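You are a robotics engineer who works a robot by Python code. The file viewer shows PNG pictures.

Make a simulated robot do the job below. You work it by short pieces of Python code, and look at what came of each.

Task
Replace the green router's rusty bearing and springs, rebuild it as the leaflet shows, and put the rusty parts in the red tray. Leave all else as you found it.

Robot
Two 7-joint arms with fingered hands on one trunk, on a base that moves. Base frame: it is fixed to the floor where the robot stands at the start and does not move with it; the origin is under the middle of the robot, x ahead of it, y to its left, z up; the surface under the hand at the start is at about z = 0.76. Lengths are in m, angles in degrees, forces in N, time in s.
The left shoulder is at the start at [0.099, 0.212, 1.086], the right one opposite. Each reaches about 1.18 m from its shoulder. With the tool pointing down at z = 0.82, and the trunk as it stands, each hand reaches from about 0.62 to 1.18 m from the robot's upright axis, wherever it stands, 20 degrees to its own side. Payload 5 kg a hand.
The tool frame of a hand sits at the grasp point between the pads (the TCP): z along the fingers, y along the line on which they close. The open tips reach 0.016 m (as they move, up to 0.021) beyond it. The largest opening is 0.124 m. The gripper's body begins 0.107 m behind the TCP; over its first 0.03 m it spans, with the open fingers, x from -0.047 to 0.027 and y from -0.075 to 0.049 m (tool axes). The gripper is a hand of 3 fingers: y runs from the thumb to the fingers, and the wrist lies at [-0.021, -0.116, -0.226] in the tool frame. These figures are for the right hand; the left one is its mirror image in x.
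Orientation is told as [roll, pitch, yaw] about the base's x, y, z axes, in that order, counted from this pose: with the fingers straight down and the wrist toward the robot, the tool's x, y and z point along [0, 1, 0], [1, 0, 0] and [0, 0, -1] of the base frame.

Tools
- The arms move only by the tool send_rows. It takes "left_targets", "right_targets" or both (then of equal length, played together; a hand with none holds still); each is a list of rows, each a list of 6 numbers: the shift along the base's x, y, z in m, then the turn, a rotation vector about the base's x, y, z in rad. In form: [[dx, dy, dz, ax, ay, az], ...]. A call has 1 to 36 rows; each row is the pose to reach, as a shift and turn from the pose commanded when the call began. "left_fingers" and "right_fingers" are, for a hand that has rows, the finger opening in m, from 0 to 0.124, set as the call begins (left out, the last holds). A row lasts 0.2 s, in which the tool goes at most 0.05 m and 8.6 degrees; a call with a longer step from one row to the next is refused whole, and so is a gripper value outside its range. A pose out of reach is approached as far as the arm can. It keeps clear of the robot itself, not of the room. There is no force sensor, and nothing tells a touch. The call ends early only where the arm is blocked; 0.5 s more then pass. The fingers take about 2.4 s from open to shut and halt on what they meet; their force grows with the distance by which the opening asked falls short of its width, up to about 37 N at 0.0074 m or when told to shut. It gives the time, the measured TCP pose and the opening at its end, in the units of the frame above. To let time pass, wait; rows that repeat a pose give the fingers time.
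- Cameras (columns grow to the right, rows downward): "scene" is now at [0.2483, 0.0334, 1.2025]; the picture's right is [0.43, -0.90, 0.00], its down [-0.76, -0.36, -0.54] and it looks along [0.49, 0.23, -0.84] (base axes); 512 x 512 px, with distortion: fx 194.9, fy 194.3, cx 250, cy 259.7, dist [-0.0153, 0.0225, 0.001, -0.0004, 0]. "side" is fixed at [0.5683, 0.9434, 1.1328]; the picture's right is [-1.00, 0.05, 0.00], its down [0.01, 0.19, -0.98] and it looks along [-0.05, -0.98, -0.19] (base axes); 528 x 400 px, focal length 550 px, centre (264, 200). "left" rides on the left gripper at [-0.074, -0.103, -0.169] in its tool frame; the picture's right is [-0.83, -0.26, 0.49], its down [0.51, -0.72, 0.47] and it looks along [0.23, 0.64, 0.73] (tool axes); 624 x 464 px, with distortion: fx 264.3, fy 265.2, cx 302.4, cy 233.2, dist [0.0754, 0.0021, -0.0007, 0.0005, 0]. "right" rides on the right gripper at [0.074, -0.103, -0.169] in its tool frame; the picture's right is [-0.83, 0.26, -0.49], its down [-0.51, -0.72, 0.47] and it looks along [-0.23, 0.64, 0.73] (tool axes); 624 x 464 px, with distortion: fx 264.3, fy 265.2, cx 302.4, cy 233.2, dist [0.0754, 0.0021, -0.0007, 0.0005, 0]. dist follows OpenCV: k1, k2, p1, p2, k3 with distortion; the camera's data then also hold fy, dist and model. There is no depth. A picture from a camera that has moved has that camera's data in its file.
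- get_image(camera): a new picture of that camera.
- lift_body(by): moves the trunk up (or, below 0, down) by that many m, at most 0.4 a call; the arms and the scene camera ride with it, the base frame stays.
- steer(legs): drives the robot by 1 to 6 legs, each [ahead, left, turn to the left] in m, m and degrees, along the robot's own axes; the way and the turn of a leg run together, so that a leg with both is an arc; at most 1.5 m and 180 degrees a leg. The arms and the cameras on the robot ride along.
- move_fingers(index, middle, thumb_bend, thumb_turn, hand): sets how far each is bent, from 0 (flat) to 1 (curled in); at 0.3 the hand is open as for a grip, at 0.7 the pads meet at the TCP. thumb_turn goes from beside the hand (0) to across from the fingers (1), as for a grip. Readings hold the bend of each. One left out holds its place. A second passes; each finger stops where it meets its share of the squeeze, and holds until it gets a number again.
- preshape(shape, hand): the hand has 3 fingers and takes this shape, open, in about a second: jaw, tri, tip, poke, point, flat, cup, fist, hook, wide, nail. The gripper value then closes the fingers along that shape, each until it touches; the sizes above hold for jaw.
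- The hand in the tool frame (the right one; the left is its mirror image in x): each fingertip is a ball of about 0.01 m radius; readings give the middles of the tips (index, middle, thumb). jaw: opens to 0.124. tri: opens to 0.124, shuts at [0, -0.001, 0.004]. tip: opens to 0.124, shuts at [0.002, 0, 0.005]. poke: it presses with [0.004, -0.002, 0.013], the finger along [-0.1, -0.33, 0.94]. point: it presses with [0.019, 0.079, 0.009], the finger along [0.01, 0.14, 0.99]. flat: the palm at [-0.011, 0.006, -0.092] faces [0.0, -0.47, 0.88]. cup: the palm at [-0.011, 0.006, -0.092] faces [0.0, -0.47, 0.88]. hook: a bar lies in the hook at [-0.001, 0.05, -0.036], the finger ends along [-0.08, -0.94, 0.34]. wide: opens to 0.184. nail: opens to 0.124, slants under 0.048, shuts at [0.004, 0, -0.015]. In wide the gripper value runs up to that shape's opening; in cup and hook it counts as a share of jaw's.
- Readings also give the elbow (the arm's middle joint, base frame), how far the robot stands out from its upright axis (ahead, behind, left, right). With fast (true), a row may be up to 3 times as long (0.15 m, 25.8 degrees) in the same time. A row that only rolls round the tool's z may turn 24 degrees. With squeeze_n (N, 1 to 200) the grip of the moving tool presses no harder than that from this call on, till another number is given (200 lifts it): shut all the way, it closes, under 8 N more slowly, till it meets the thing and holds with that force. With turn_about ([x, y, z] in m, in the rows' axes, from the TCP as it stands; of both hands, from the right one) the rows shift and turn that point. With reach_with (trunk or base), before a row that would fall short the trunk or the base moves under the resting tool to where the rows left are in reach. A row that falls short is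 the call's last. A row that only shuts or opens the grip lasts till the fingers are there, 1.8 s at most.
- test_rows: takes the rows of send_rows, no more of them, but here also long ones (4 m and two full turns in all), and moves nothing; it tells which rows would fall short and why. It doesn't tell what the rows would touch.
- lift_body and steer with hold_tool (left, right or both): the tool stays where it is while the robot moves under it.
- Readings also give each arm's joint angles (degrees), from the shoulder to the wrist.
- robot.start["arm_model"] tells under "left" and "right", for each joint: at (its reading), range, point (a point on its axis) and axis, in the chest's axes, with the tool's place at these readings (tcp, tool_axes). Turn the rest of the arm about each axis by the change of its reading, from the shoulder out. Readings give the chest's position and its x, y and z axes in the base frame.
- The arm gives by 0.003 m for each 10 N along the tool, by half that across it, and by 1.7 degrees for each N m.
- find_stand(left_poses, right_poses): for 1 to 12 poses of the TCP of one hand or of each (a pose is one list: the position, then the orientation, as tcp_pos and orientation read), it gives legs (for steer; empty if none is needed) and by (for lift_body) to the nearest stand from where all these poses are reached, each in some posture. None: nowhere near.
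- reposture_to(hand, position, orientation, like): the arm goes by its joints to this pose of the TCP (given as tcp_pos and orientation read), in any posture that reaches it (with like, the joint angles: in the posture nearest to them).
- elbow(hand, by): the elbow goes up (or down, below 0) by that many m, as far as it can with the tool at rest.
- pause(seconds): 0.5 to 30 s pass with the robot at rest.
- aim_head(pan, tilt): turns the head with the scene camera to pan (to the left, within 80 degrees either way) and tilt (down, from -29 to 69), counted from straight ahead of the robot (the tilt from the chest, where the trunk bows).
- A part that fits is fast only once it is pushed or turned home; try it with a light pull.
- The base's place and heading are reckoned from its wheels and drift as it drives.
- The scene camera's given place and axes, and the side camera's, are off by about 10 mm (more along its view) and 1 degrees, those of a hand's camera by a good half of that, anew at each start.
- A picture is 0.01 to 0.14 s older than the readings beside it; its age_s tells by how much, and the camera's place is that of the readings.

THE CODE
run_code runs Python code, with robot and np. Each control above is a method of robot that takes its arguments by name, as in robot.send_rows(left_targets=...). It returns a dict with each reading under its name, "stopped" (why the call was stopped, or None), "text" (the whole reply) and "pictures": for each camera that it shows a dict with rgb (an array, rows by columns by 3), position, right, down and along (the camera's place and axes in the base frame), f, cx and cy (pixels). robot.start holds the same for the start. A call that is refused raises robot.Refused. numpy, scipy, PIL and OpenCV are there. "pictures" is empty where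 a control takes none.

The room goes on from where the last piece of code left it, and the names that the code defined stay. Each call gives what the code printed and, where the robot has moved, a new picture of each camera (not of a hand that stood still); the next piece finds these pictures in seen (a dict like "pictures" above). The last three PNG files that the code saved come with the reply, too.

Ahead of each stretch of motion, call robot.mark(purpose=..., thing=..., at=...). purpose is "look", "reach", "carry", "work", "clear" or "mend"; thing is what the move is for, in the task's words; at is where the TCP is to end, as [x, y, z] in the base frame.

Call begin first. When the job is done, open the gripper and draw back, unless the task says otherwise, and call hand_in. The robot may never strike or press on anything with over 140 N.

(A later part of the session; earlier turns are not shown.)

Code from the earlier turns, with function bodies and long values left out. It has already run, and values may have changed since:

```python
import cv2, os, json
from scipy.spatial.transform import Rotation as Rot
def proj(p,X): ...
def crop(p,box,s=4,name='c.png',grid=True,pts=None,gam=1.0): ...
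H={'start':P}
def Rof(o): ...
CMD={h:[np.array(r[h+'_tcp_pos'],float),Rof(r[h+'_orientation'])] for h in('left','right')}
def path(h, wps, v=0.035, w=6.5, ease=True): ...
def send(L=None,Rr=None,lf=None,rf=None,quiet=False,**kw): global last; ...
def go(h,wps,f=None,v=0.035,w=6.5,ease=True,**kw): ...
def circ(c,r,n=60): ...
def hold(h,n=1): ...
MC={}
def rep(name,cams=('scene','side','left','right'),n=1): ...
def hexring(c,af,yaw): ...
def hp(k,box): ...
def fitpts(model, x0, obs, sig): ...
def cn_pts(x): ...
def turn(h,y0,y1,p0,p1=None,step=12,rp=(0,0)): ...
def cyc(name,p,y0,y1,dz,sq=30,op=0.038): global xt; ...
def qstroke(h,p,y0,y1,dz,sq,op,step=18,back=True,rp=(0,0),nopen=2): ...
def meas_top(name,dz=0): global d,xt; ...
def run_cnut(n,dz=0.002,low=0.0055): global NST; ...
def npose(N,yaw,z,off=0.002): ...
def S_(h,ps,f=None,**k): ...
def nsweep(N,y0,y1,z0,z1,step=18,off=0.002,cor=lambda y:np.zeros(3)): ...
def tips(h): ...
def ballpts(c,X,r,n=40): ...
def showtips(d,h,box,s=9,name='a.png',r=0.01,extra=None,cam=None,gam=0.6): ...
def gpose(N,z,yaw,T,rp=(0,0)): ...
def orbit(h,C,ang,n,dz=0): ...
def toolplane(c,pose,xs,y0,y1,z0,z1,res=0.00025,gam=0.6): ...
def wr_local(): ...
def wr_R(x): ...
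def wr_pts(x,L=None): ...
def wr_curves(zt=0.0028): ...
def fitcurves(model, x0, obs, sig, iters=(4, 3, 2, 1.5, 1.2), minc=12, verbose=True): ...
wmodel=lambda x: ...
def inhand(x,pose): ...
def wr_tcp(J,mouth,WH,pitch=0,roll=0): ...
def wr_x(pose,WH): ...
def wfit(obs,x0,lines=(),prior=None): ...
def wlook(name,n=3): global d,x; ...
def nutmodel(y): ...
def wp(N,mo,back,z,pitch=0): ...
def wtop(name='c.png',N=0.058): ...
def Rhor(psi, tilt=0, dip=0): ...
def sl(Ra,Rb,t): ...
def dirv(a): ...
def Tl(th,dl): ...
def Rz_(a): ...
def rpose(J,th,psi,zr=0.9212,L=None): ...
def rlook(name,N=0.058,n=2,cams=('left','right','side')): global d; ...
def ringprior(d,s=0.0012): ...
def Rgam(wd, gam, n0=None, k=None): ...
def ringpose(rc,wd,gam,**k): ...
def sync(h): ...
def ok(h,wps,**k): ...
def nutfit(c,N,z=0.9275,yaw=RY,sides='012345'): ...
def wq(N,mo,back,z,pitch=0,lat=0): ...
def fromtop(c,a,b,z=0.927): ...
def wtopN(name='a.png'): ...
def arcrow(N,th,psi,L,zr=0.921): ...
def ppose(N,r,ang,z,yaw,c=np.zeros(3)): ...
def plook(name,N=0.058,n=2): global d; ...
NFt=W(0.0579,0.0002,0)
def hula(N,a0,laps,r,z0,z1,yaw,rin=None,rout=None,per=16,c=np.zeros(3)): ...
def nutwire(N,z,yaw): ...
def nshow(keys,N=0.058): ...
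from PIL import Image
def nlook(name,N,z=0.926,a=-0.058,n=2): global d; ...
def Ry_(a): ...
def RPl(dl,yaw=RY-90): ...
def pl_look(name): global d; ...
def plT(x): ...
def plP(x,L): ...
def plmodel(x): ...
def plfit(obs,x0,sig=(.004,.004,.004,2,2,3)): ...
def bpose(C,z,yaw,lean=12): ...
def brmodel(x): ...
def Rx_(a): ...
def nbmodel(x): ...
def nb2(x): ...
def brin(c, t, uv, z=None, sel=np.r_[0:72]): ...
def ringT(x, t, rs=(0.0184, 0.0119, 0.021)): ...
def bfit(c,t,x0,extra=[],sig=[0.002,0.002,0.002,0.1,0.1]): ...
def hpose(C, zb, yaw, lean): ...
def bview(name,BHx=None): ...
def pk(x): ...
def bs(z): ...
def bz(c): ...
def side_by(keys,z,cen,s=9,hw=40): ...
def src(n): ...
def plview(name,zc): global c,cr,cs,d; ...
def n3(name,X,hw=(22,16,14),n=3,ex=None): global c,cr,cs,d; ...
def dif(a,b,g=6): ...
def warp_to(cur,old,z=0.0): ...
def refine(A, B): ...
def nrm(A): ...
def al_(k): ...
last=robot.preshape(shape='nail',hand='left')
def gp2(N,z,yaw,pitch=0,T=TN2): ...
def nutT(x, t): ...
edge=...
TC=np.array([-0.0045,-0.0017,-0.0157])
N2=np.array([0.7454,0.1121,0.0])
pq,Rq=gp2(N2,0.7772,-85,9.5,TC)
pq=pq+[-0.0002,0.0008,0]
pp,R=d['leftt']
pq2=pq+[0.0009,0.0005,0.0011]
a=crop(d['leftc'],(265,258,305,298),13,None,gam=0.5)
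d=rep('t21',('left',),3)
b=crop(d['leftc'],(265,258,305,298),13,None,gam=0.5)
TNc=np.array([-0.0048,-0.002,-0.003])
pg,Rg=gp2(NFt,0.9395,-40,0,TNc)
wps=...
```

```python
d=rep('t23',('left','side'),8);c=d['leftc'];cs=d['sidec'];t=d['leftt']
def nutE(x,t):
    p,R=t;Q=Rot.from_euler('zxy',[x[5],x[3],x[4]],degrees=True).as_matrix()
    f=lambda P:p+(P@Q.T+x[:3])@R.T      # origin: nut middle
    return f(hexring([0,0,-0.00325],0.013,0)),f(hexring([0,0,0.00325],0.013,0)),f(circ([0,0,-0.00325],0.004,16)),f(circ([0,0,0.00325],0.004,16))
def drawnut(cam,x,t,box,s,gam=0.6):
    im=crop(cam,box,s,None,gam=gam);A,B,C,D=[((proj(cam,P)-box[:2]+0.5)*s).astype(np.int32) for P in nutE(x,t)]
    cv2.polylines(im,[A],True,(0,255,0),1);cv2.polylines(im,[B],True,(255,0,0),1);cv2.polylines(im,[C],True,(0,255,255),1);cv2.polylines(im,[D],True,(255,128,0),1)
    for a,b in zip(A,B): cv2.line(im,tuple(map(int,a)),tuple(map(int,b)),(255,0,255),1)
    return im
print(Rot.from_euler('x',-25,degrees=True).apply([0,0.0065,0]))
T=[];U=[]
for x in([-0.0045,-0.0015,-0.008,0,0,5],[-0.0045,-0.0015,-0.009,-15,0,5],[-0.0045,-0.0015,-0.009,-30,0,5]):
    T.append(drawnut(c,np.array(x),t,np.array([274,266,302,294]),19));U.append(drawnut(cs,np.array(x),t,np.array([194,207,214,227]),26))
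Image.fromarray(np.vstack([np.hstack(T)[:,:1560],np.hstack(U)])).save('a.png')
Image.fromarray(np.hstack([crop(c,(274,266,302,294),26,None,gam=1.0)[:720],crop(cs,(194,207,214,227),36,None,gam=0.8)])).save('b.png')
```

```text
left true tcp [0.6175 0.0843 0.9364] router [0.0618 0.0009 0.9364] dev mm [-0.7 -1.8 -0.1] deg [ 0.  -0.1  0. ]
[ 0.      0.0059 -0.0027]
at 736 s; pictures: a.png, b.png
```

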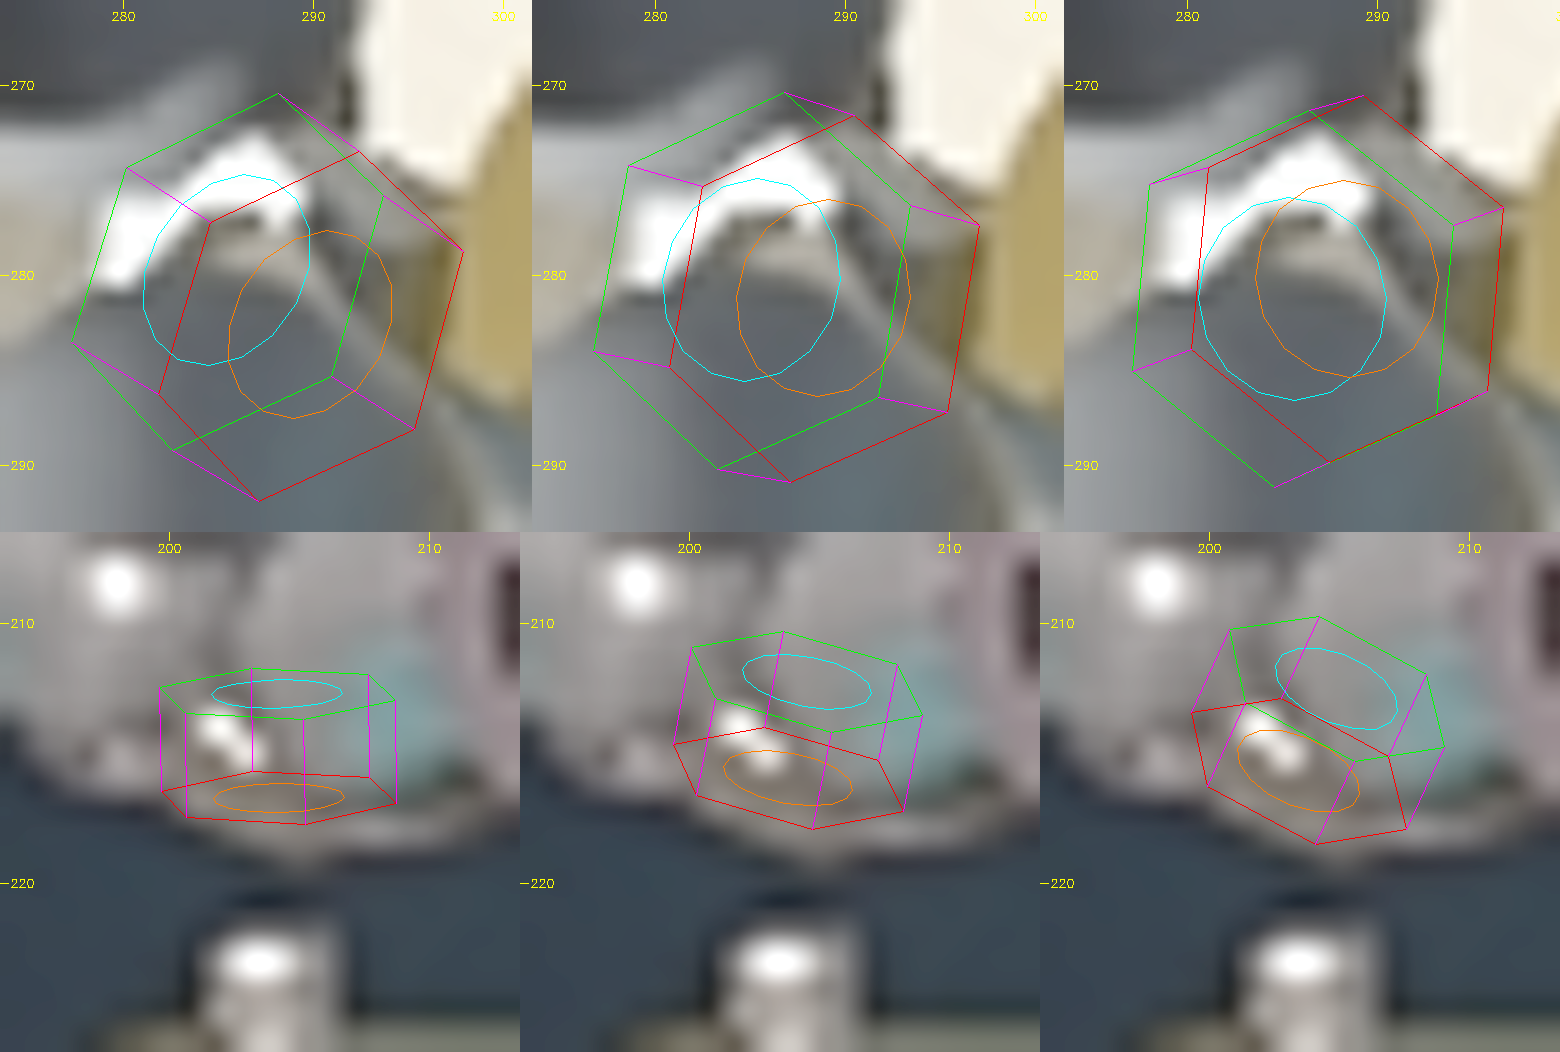

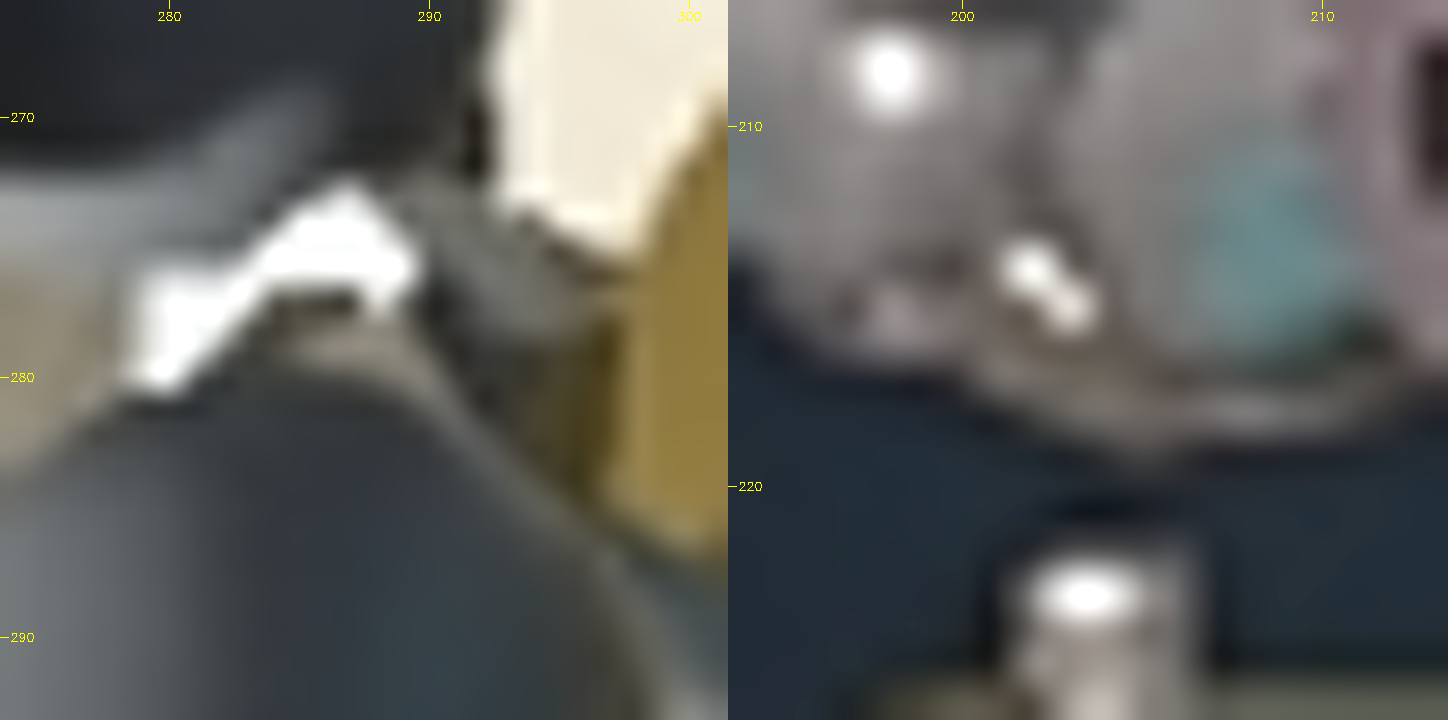

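```python
NH=np.array([-0.0048,-0.002,-0.0082,-27,0,5])
NBt=NH[:3]+Rot.from_euler('x',-27,degrees=True).apply([0,0,0.00325]);print(NBt)
NFs=NFt+[0.0003,0.0002,0]
dv=np.array([-0.0006,-0.0016,0])
def npose2(N,zb,yaw,pitch): 
    p,R=gp2(N,zb,yaw,pitch,NBt);return p-dv,R
rows=[npose2(NFs,0.9425-0.004*s**2,-40,24*s) for s in(0.1,0.28,0.5,0.72,0.9,1)]
if ok('left',rows):
    send(L=rows)
    d=rep('t24',('left','side'),5);c=d['leftc'];cs=d['sidec'];t=d['leftt']
    a=drawnut(c,NH,t,np.array([272,264,308,300]),20);b=drawnut(cs,NH,t,np.array([190,207,216,233]),28)
    Image.fromarray(np.hstack([a[:720],b[:720]])).save('a.png')
    print('nut bottom',t[0]+t[1]@NBt,NFs)
    crop(c,(272,264,308,300),20,'b.png',gam=0.7,pts=proj(c,np.vstack([circ(np.r_[NFs[:2],z],0.004,16) for z in(0.933,0.921)])))
```

```text
[-0.0048 -0.0005 -0.0053]
t 738.1 stopped None
left [0.6167, 0.0898, 0.9342] [0.2, 23.9, -40.0] w 0.0044 err mm [ 0.4 -0.4  0.8] deg [ 0.1 -0.2 -0.1] 
   tips [[-0.0057, 0.0106, -0.0144], [0.0117, -0.0033, -0.069], [-0.0028, -0.0147, -0.0157]] q [91.8, 34.8, -60.4, 101.0, 67.0, -94.6, 17.1]
left true tcp [0.6161 0.0891 0.9332] router [0.0602 0.0057 0.9332] dev mm [-0.2 -1.1 -0.3] deg [ 0.1 -0.3 -0. ]
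nut bottom [0.6143 0.0843 0.9382] [0.6139 0.0838 0.    ]
at 738 s; pictures: scene, left, side, a.png, b.png
```

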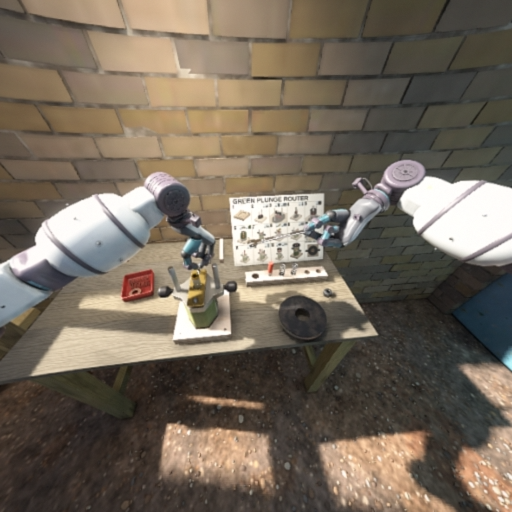

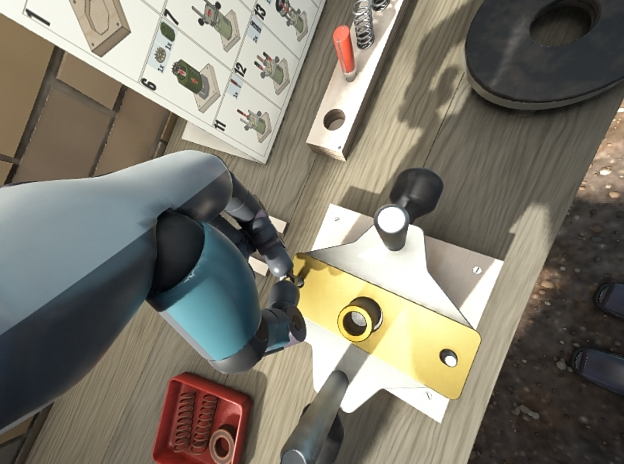

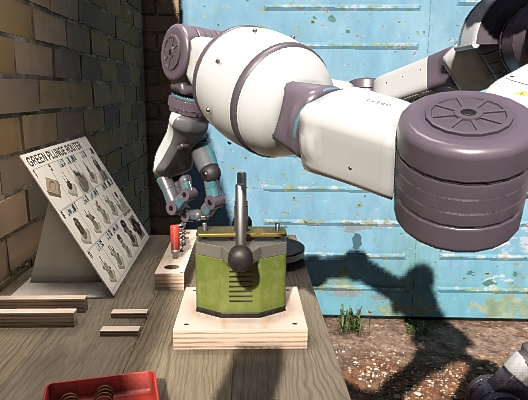

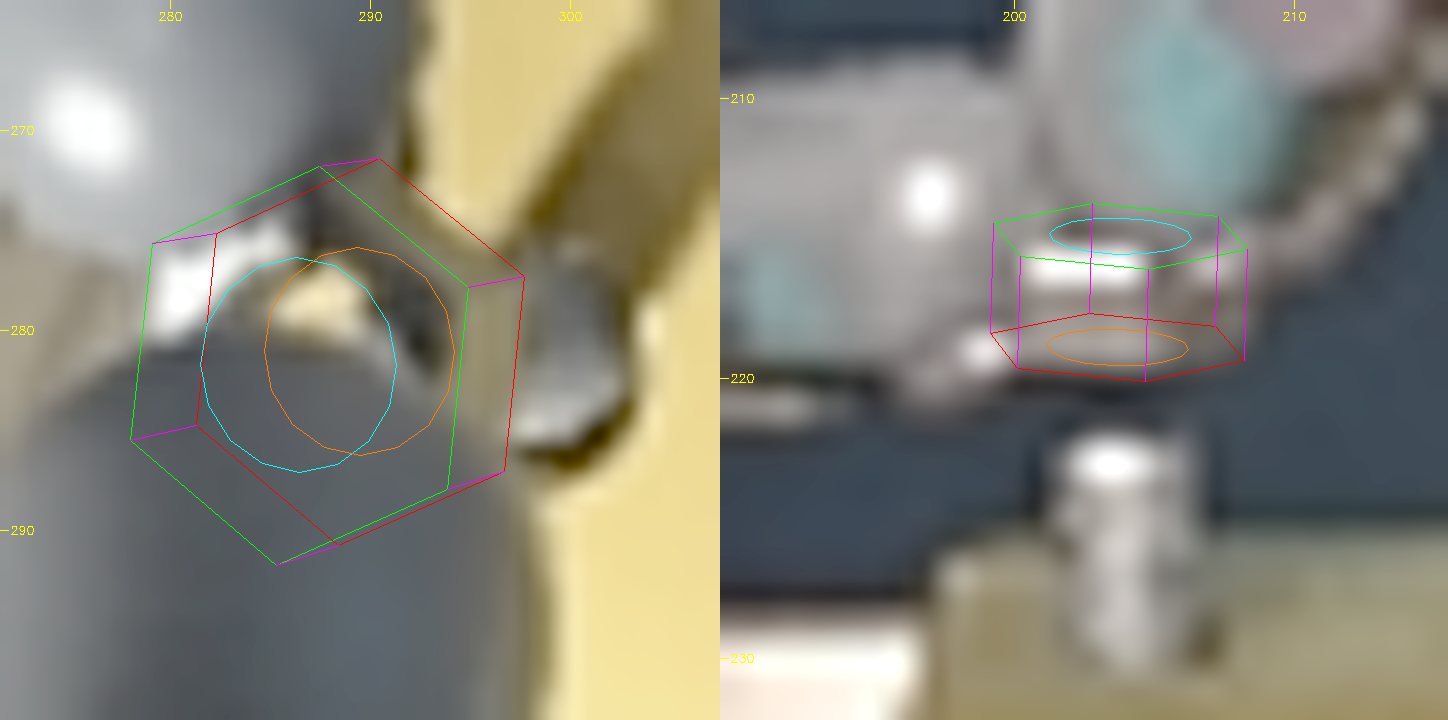

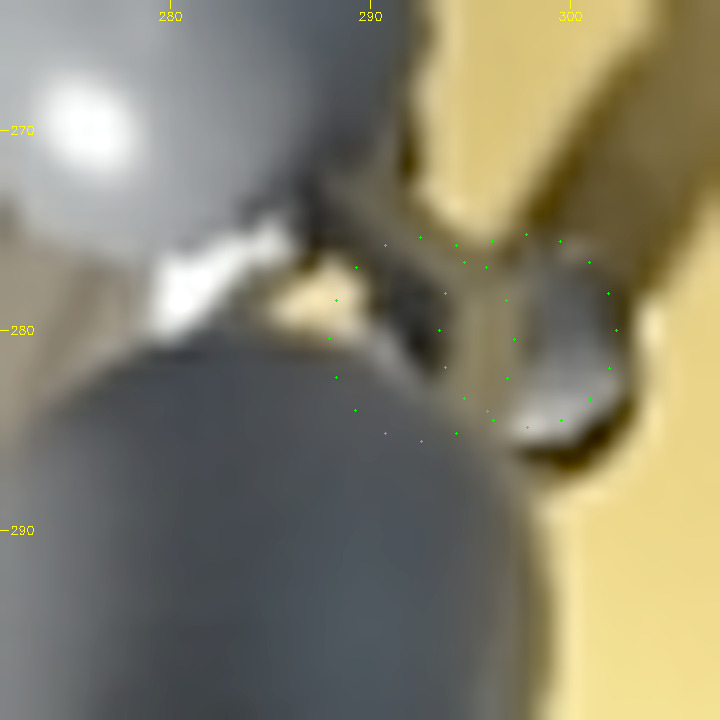

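```python
p0,R0=CMD['left']
send(L=[(p0+[-0.0003,-0.0002,z],R0) for z in(-0.0015,-0.003,-0.0045,-0.006,-0.0075,-0.009)])
d=rep('t25',('left','side'),4);c=d['leftc'];cs=d['sidec'];t=d['leftt']
a=drawnut(c,NH,t,np.array([272,264,308,300]),20);b=crop(cs,(190,209,216,235),28,None,gam=0.6)
Image.fromarray(np.hstack([a[:720],b[:720]])).save('a.png');print('nut bottom',t[0]+t[1]@NBt,NFs)
```

```text
t 739.7 stopped None
left [0.617, 0.0897, 0.923] [0.2, 23.9, -40.0] w 0.0045 err mm [ 1.  -0.3 -1.4] deg [ 0.1 -0.2 -0.1] 
   tips [[-0.0057, 0.0106, -0.0144], [0.0116, -0.0031, -0.0677], [-0.0028, -0.0147, -0.0157]] q [91.1, 34.8, -60.6, 101.0, 66.4, -93.9, 16.9]
left true tcp [0.6159 0.0893 0.9235] router [0.06   0.0059 0.9235] dev mm [-0.1 -0.7 -1. ] deg [ 0.2 -0.2 -0.1]
nut bottom [0.614  0.0845 0.9285] [0.6139 0.0838 0.    ]
at 740 s; pictures: scene, left, side, a.png
```

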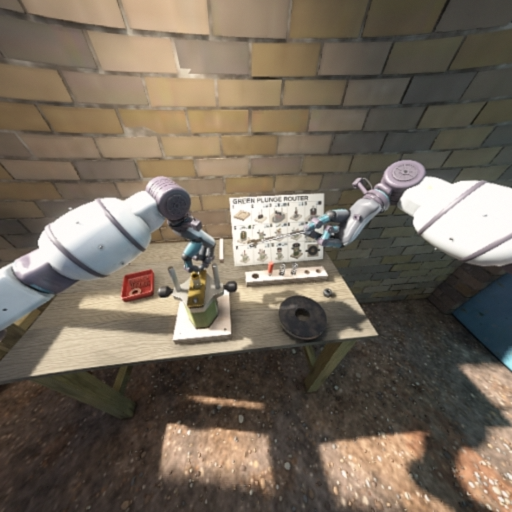

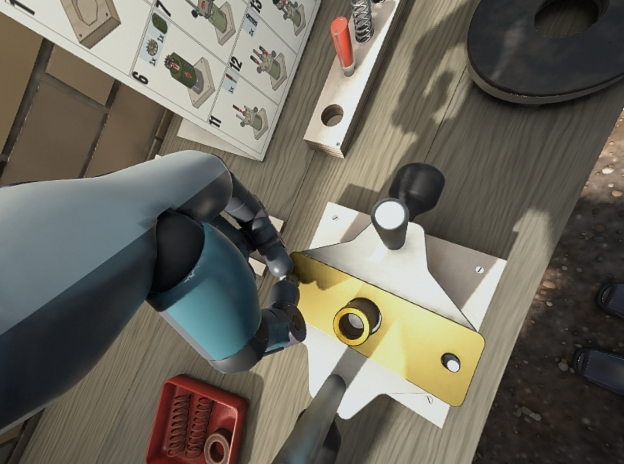

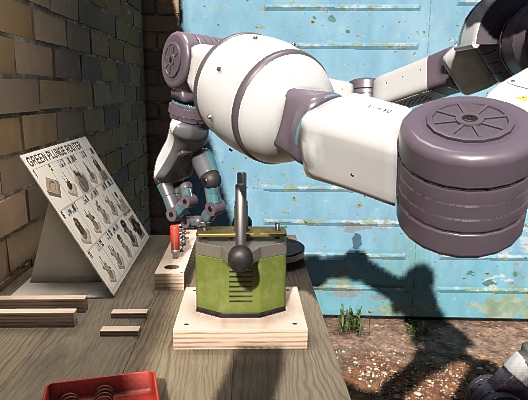

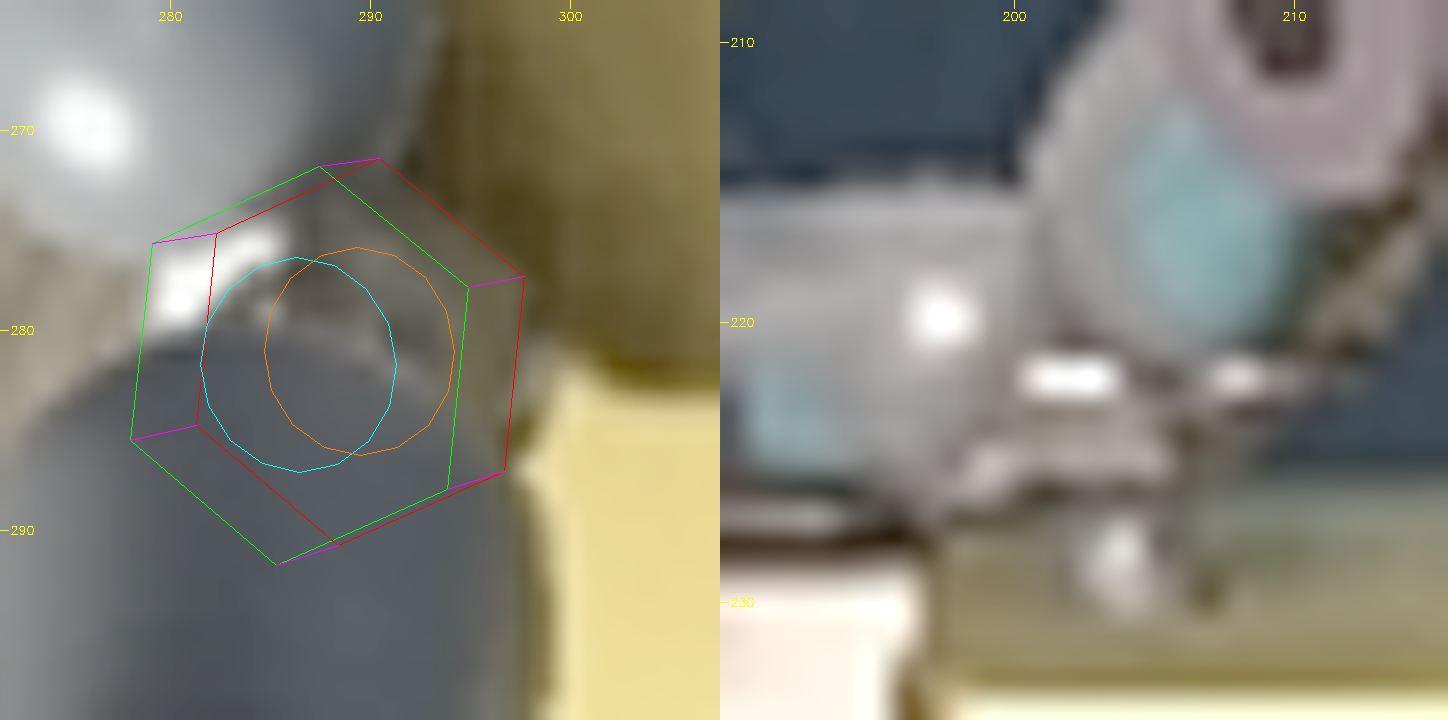

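```python
p0,R0=CMD['left']
robot.mark(purpose='clear',thing='stud nut',at=[0.63,0.11,0.99])
send(L=[(p0+[0,0,0.0005],R0)]*2,lf=0.022,quiet=True)
send(L=[(p0+[0,0,0.001],R0)]*2,quiet=True)
go('left',[(p0+[0.001,0,0.014],R0,0.006),(np.array([0.635,0.10,0.985]),Rof([0,0,-48])@Rx_(12),0.025)])
d=rep('t26',('left','side'),4)
nshow(['q16','t26'],N=0.058)
```

```text
t 743.8 stopped None
left [0.6351, 0.1006, 0.9863] [0.2, 12.2, -47.7] w 0.0217 err mm [0.1 0.6 1.3] deg [ 0.3 -0.   0.3] 
   tips [[-0.0054, 0.0214, -0.013], [0.0118, -0.0039, -0.0565], [-0.0031, -0.0222, -0.0158]] q [91.4, 38.9, -55.0, 104.2, 69.9, -86.8, 7.6]
left true tcp [0.6355 0.1    0.9854] router [0.0794 0.0171 0.9854] dev mm [ 0.5 -0.   0.4] deg [ 0.5 -0.   0.2]
at 744 s; pictures: scene, left, side, a.png
```

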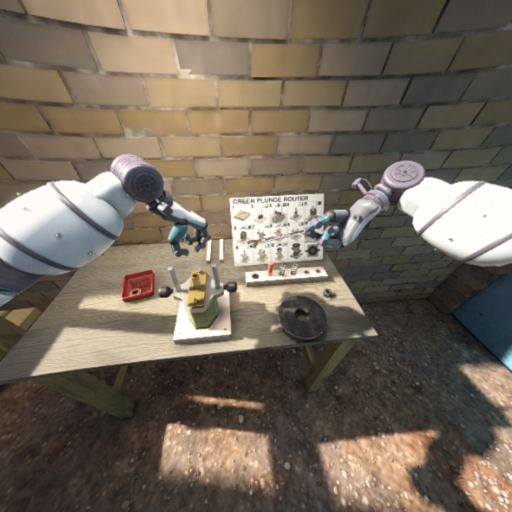

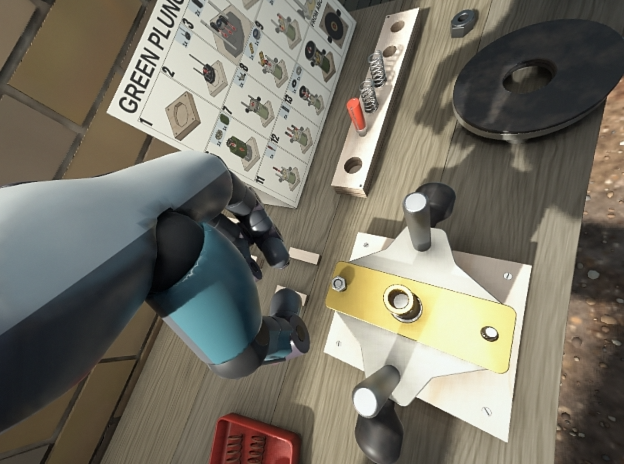

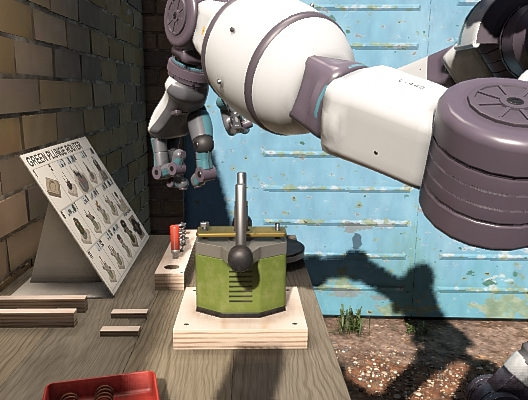

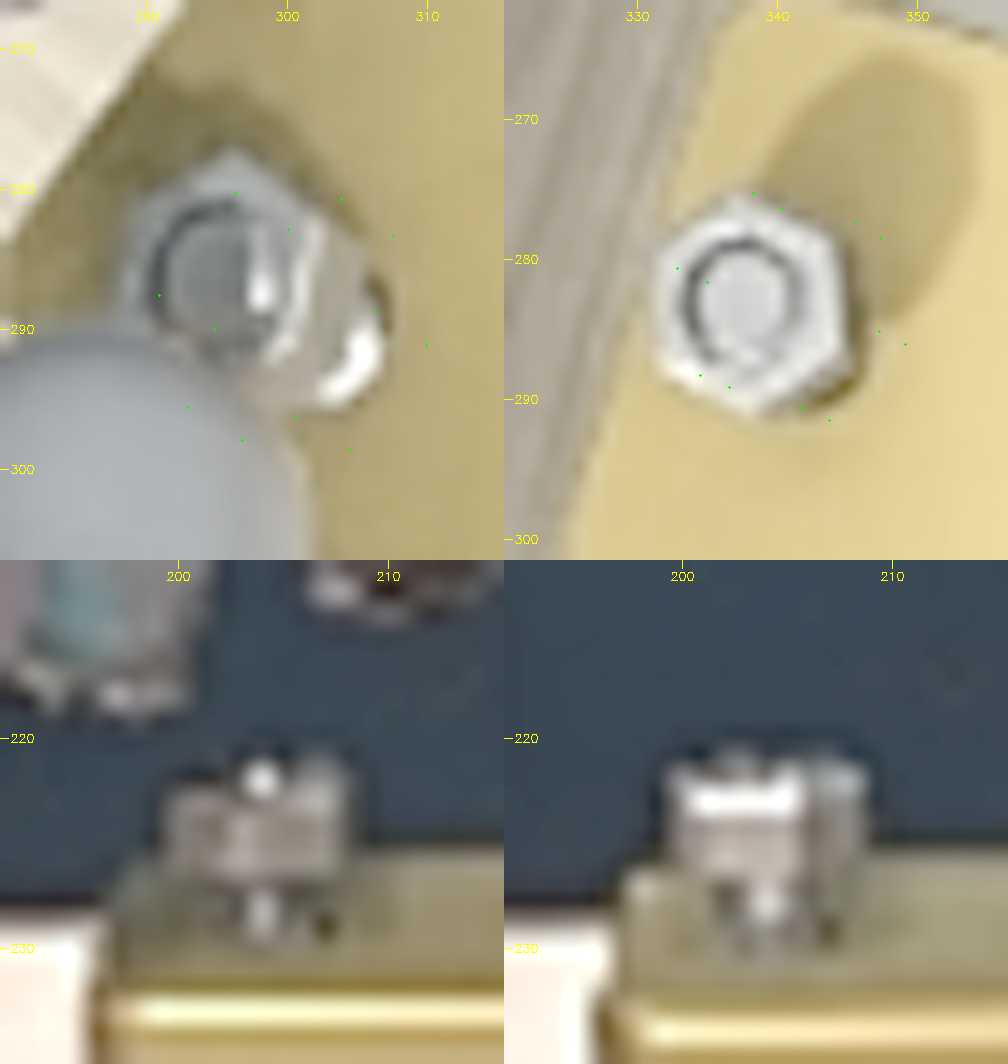

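```python
crop(H['t26']['left'],(290,0,624,464),3.6,'a.png',gam=0.8)
crop(H['t24']['left'],(130,0,624,464),3.2,'b.png',gam=0.8)
crop(H['t21']['left'],(60,0,420,260),4.5,'c.png',gam=0.7)
```

```text
at 744 s; pictures: a.png, b.png, c.png
```

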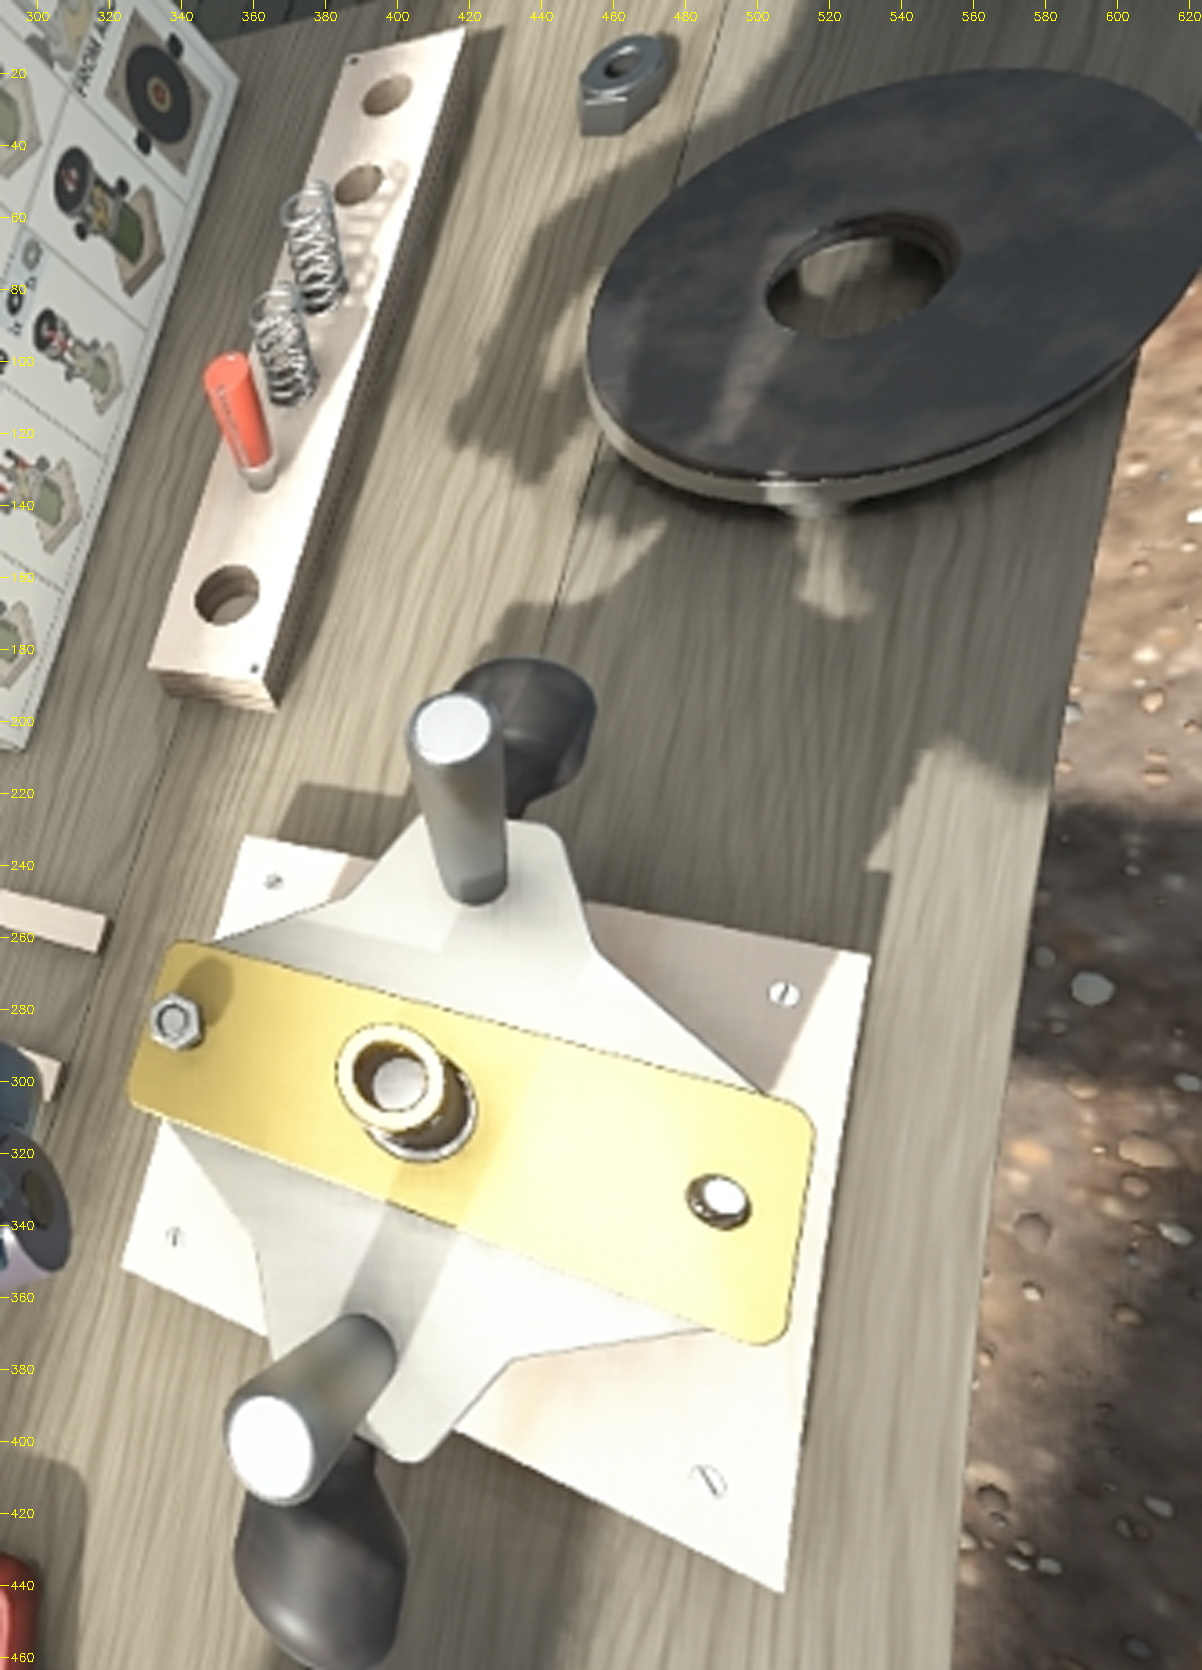

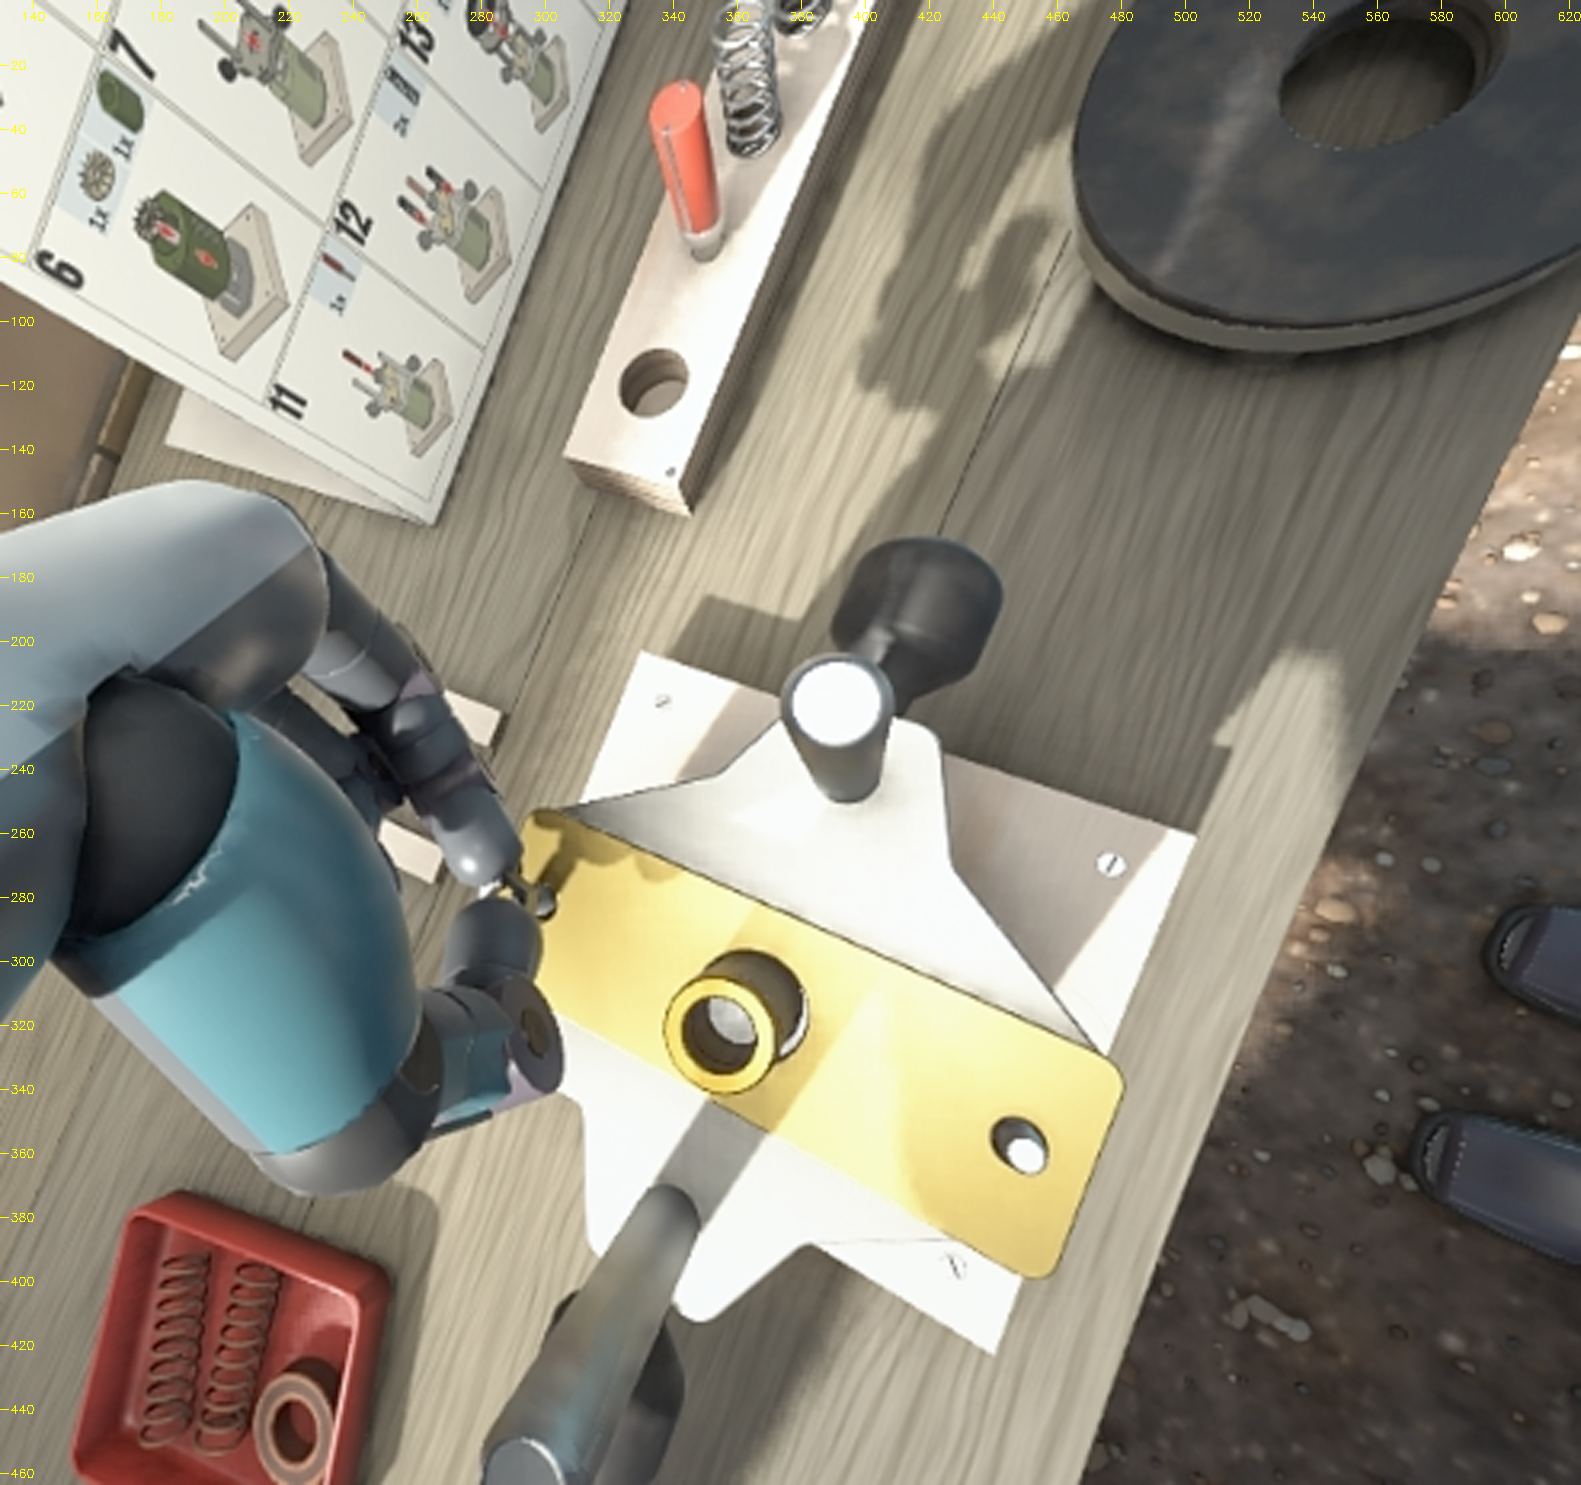

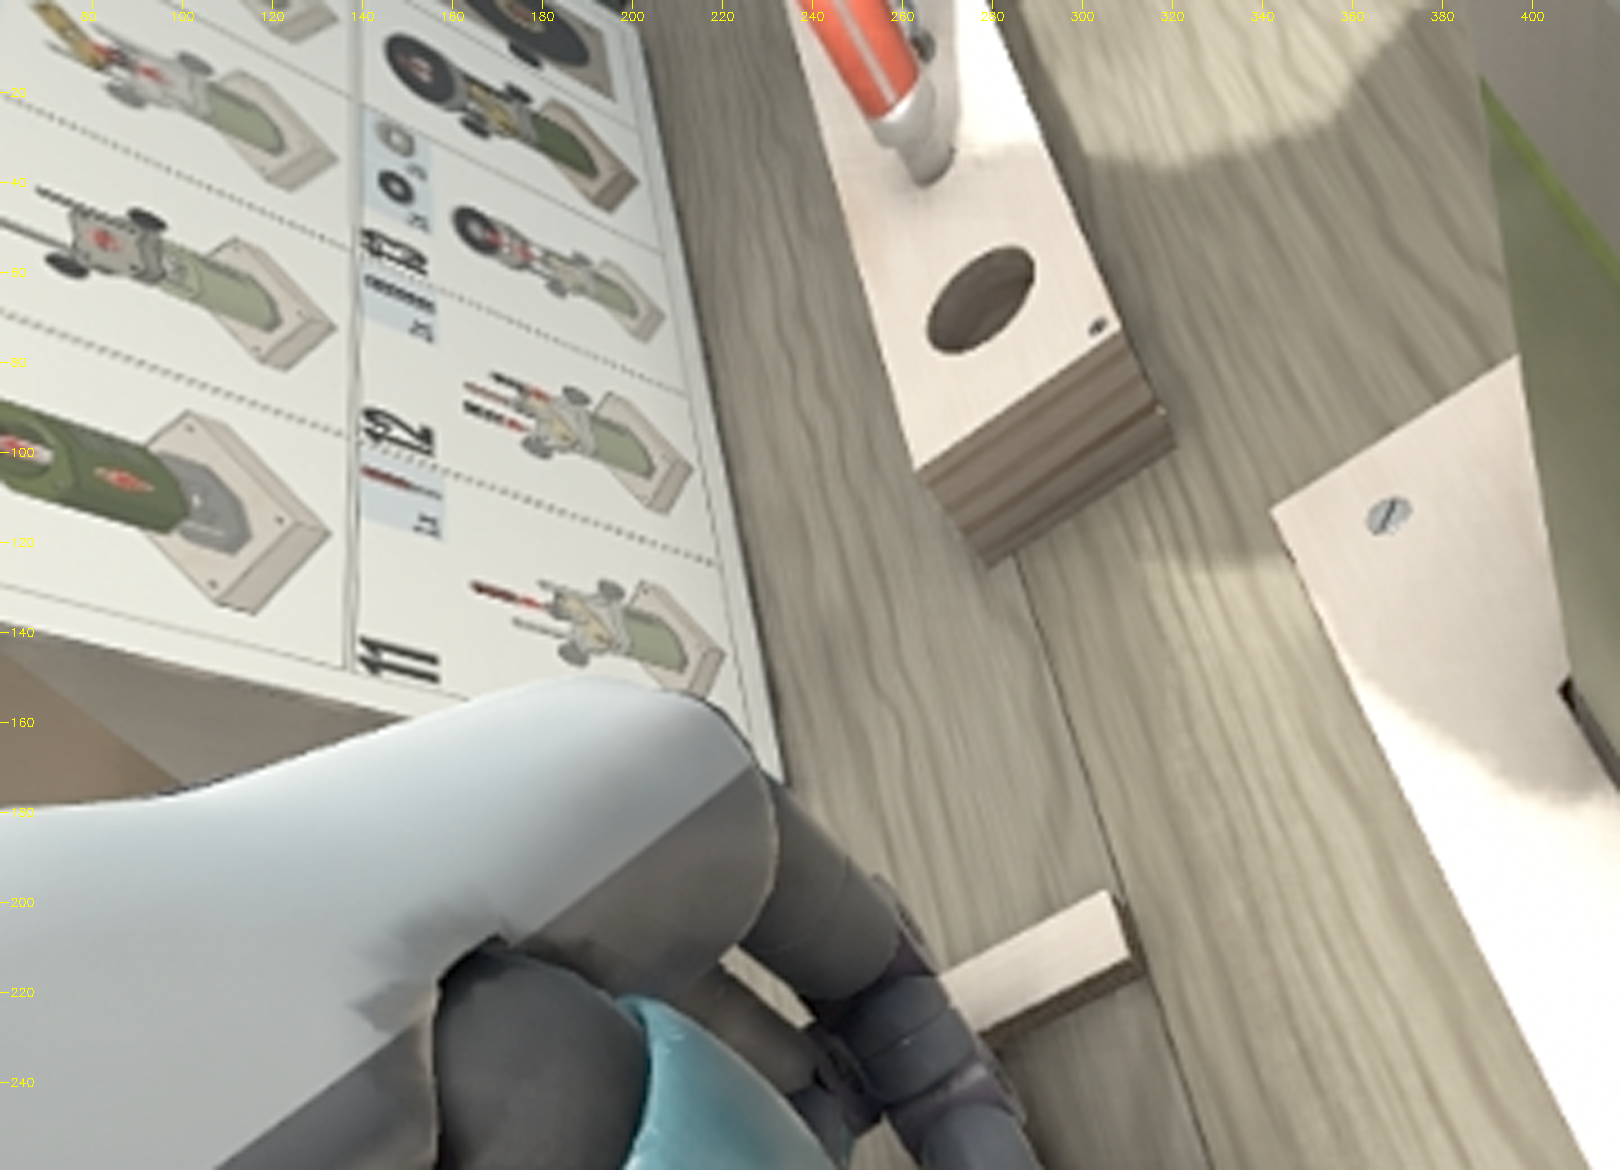

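```python
P=robot.start['pictures']
Image.fromarray(cv2.resize((255*(P['scene']['rgb']/255.)**0.7).astype(np.uint8),None,fx=2.6,fy=2.6,interpolation=cv2.INTER_CUBIC)).save('a.png')
Image.fromarray(np.vstack([cv2.resize((255*(P[k]['rgb']/255.)**0.7).astype(np.uint8),None,fx=1.6,fy=1.6,interpolation=cv2.INTER_CUBIC) for k in('left','right')])).save('b.png')
print(P['left']['position'],P['left']['along'],P['scene']['position'])
print(MC['left'])
```

```text
[0.4852 0.3521 1.2655] [ 0.6393  0.233  -0.7328] [0.2483 0.0334 1.2025]
(array([-0.0788, -0.1089, -0.1714]), array([[-0.8331, -0.2674,  0.4842],
       [ 0.5059, -0.7223,  0.4715],
       [ 0.2237,  0.6378,  0.737 ]]))
at 744 s; pictures: a.png, b.png
```

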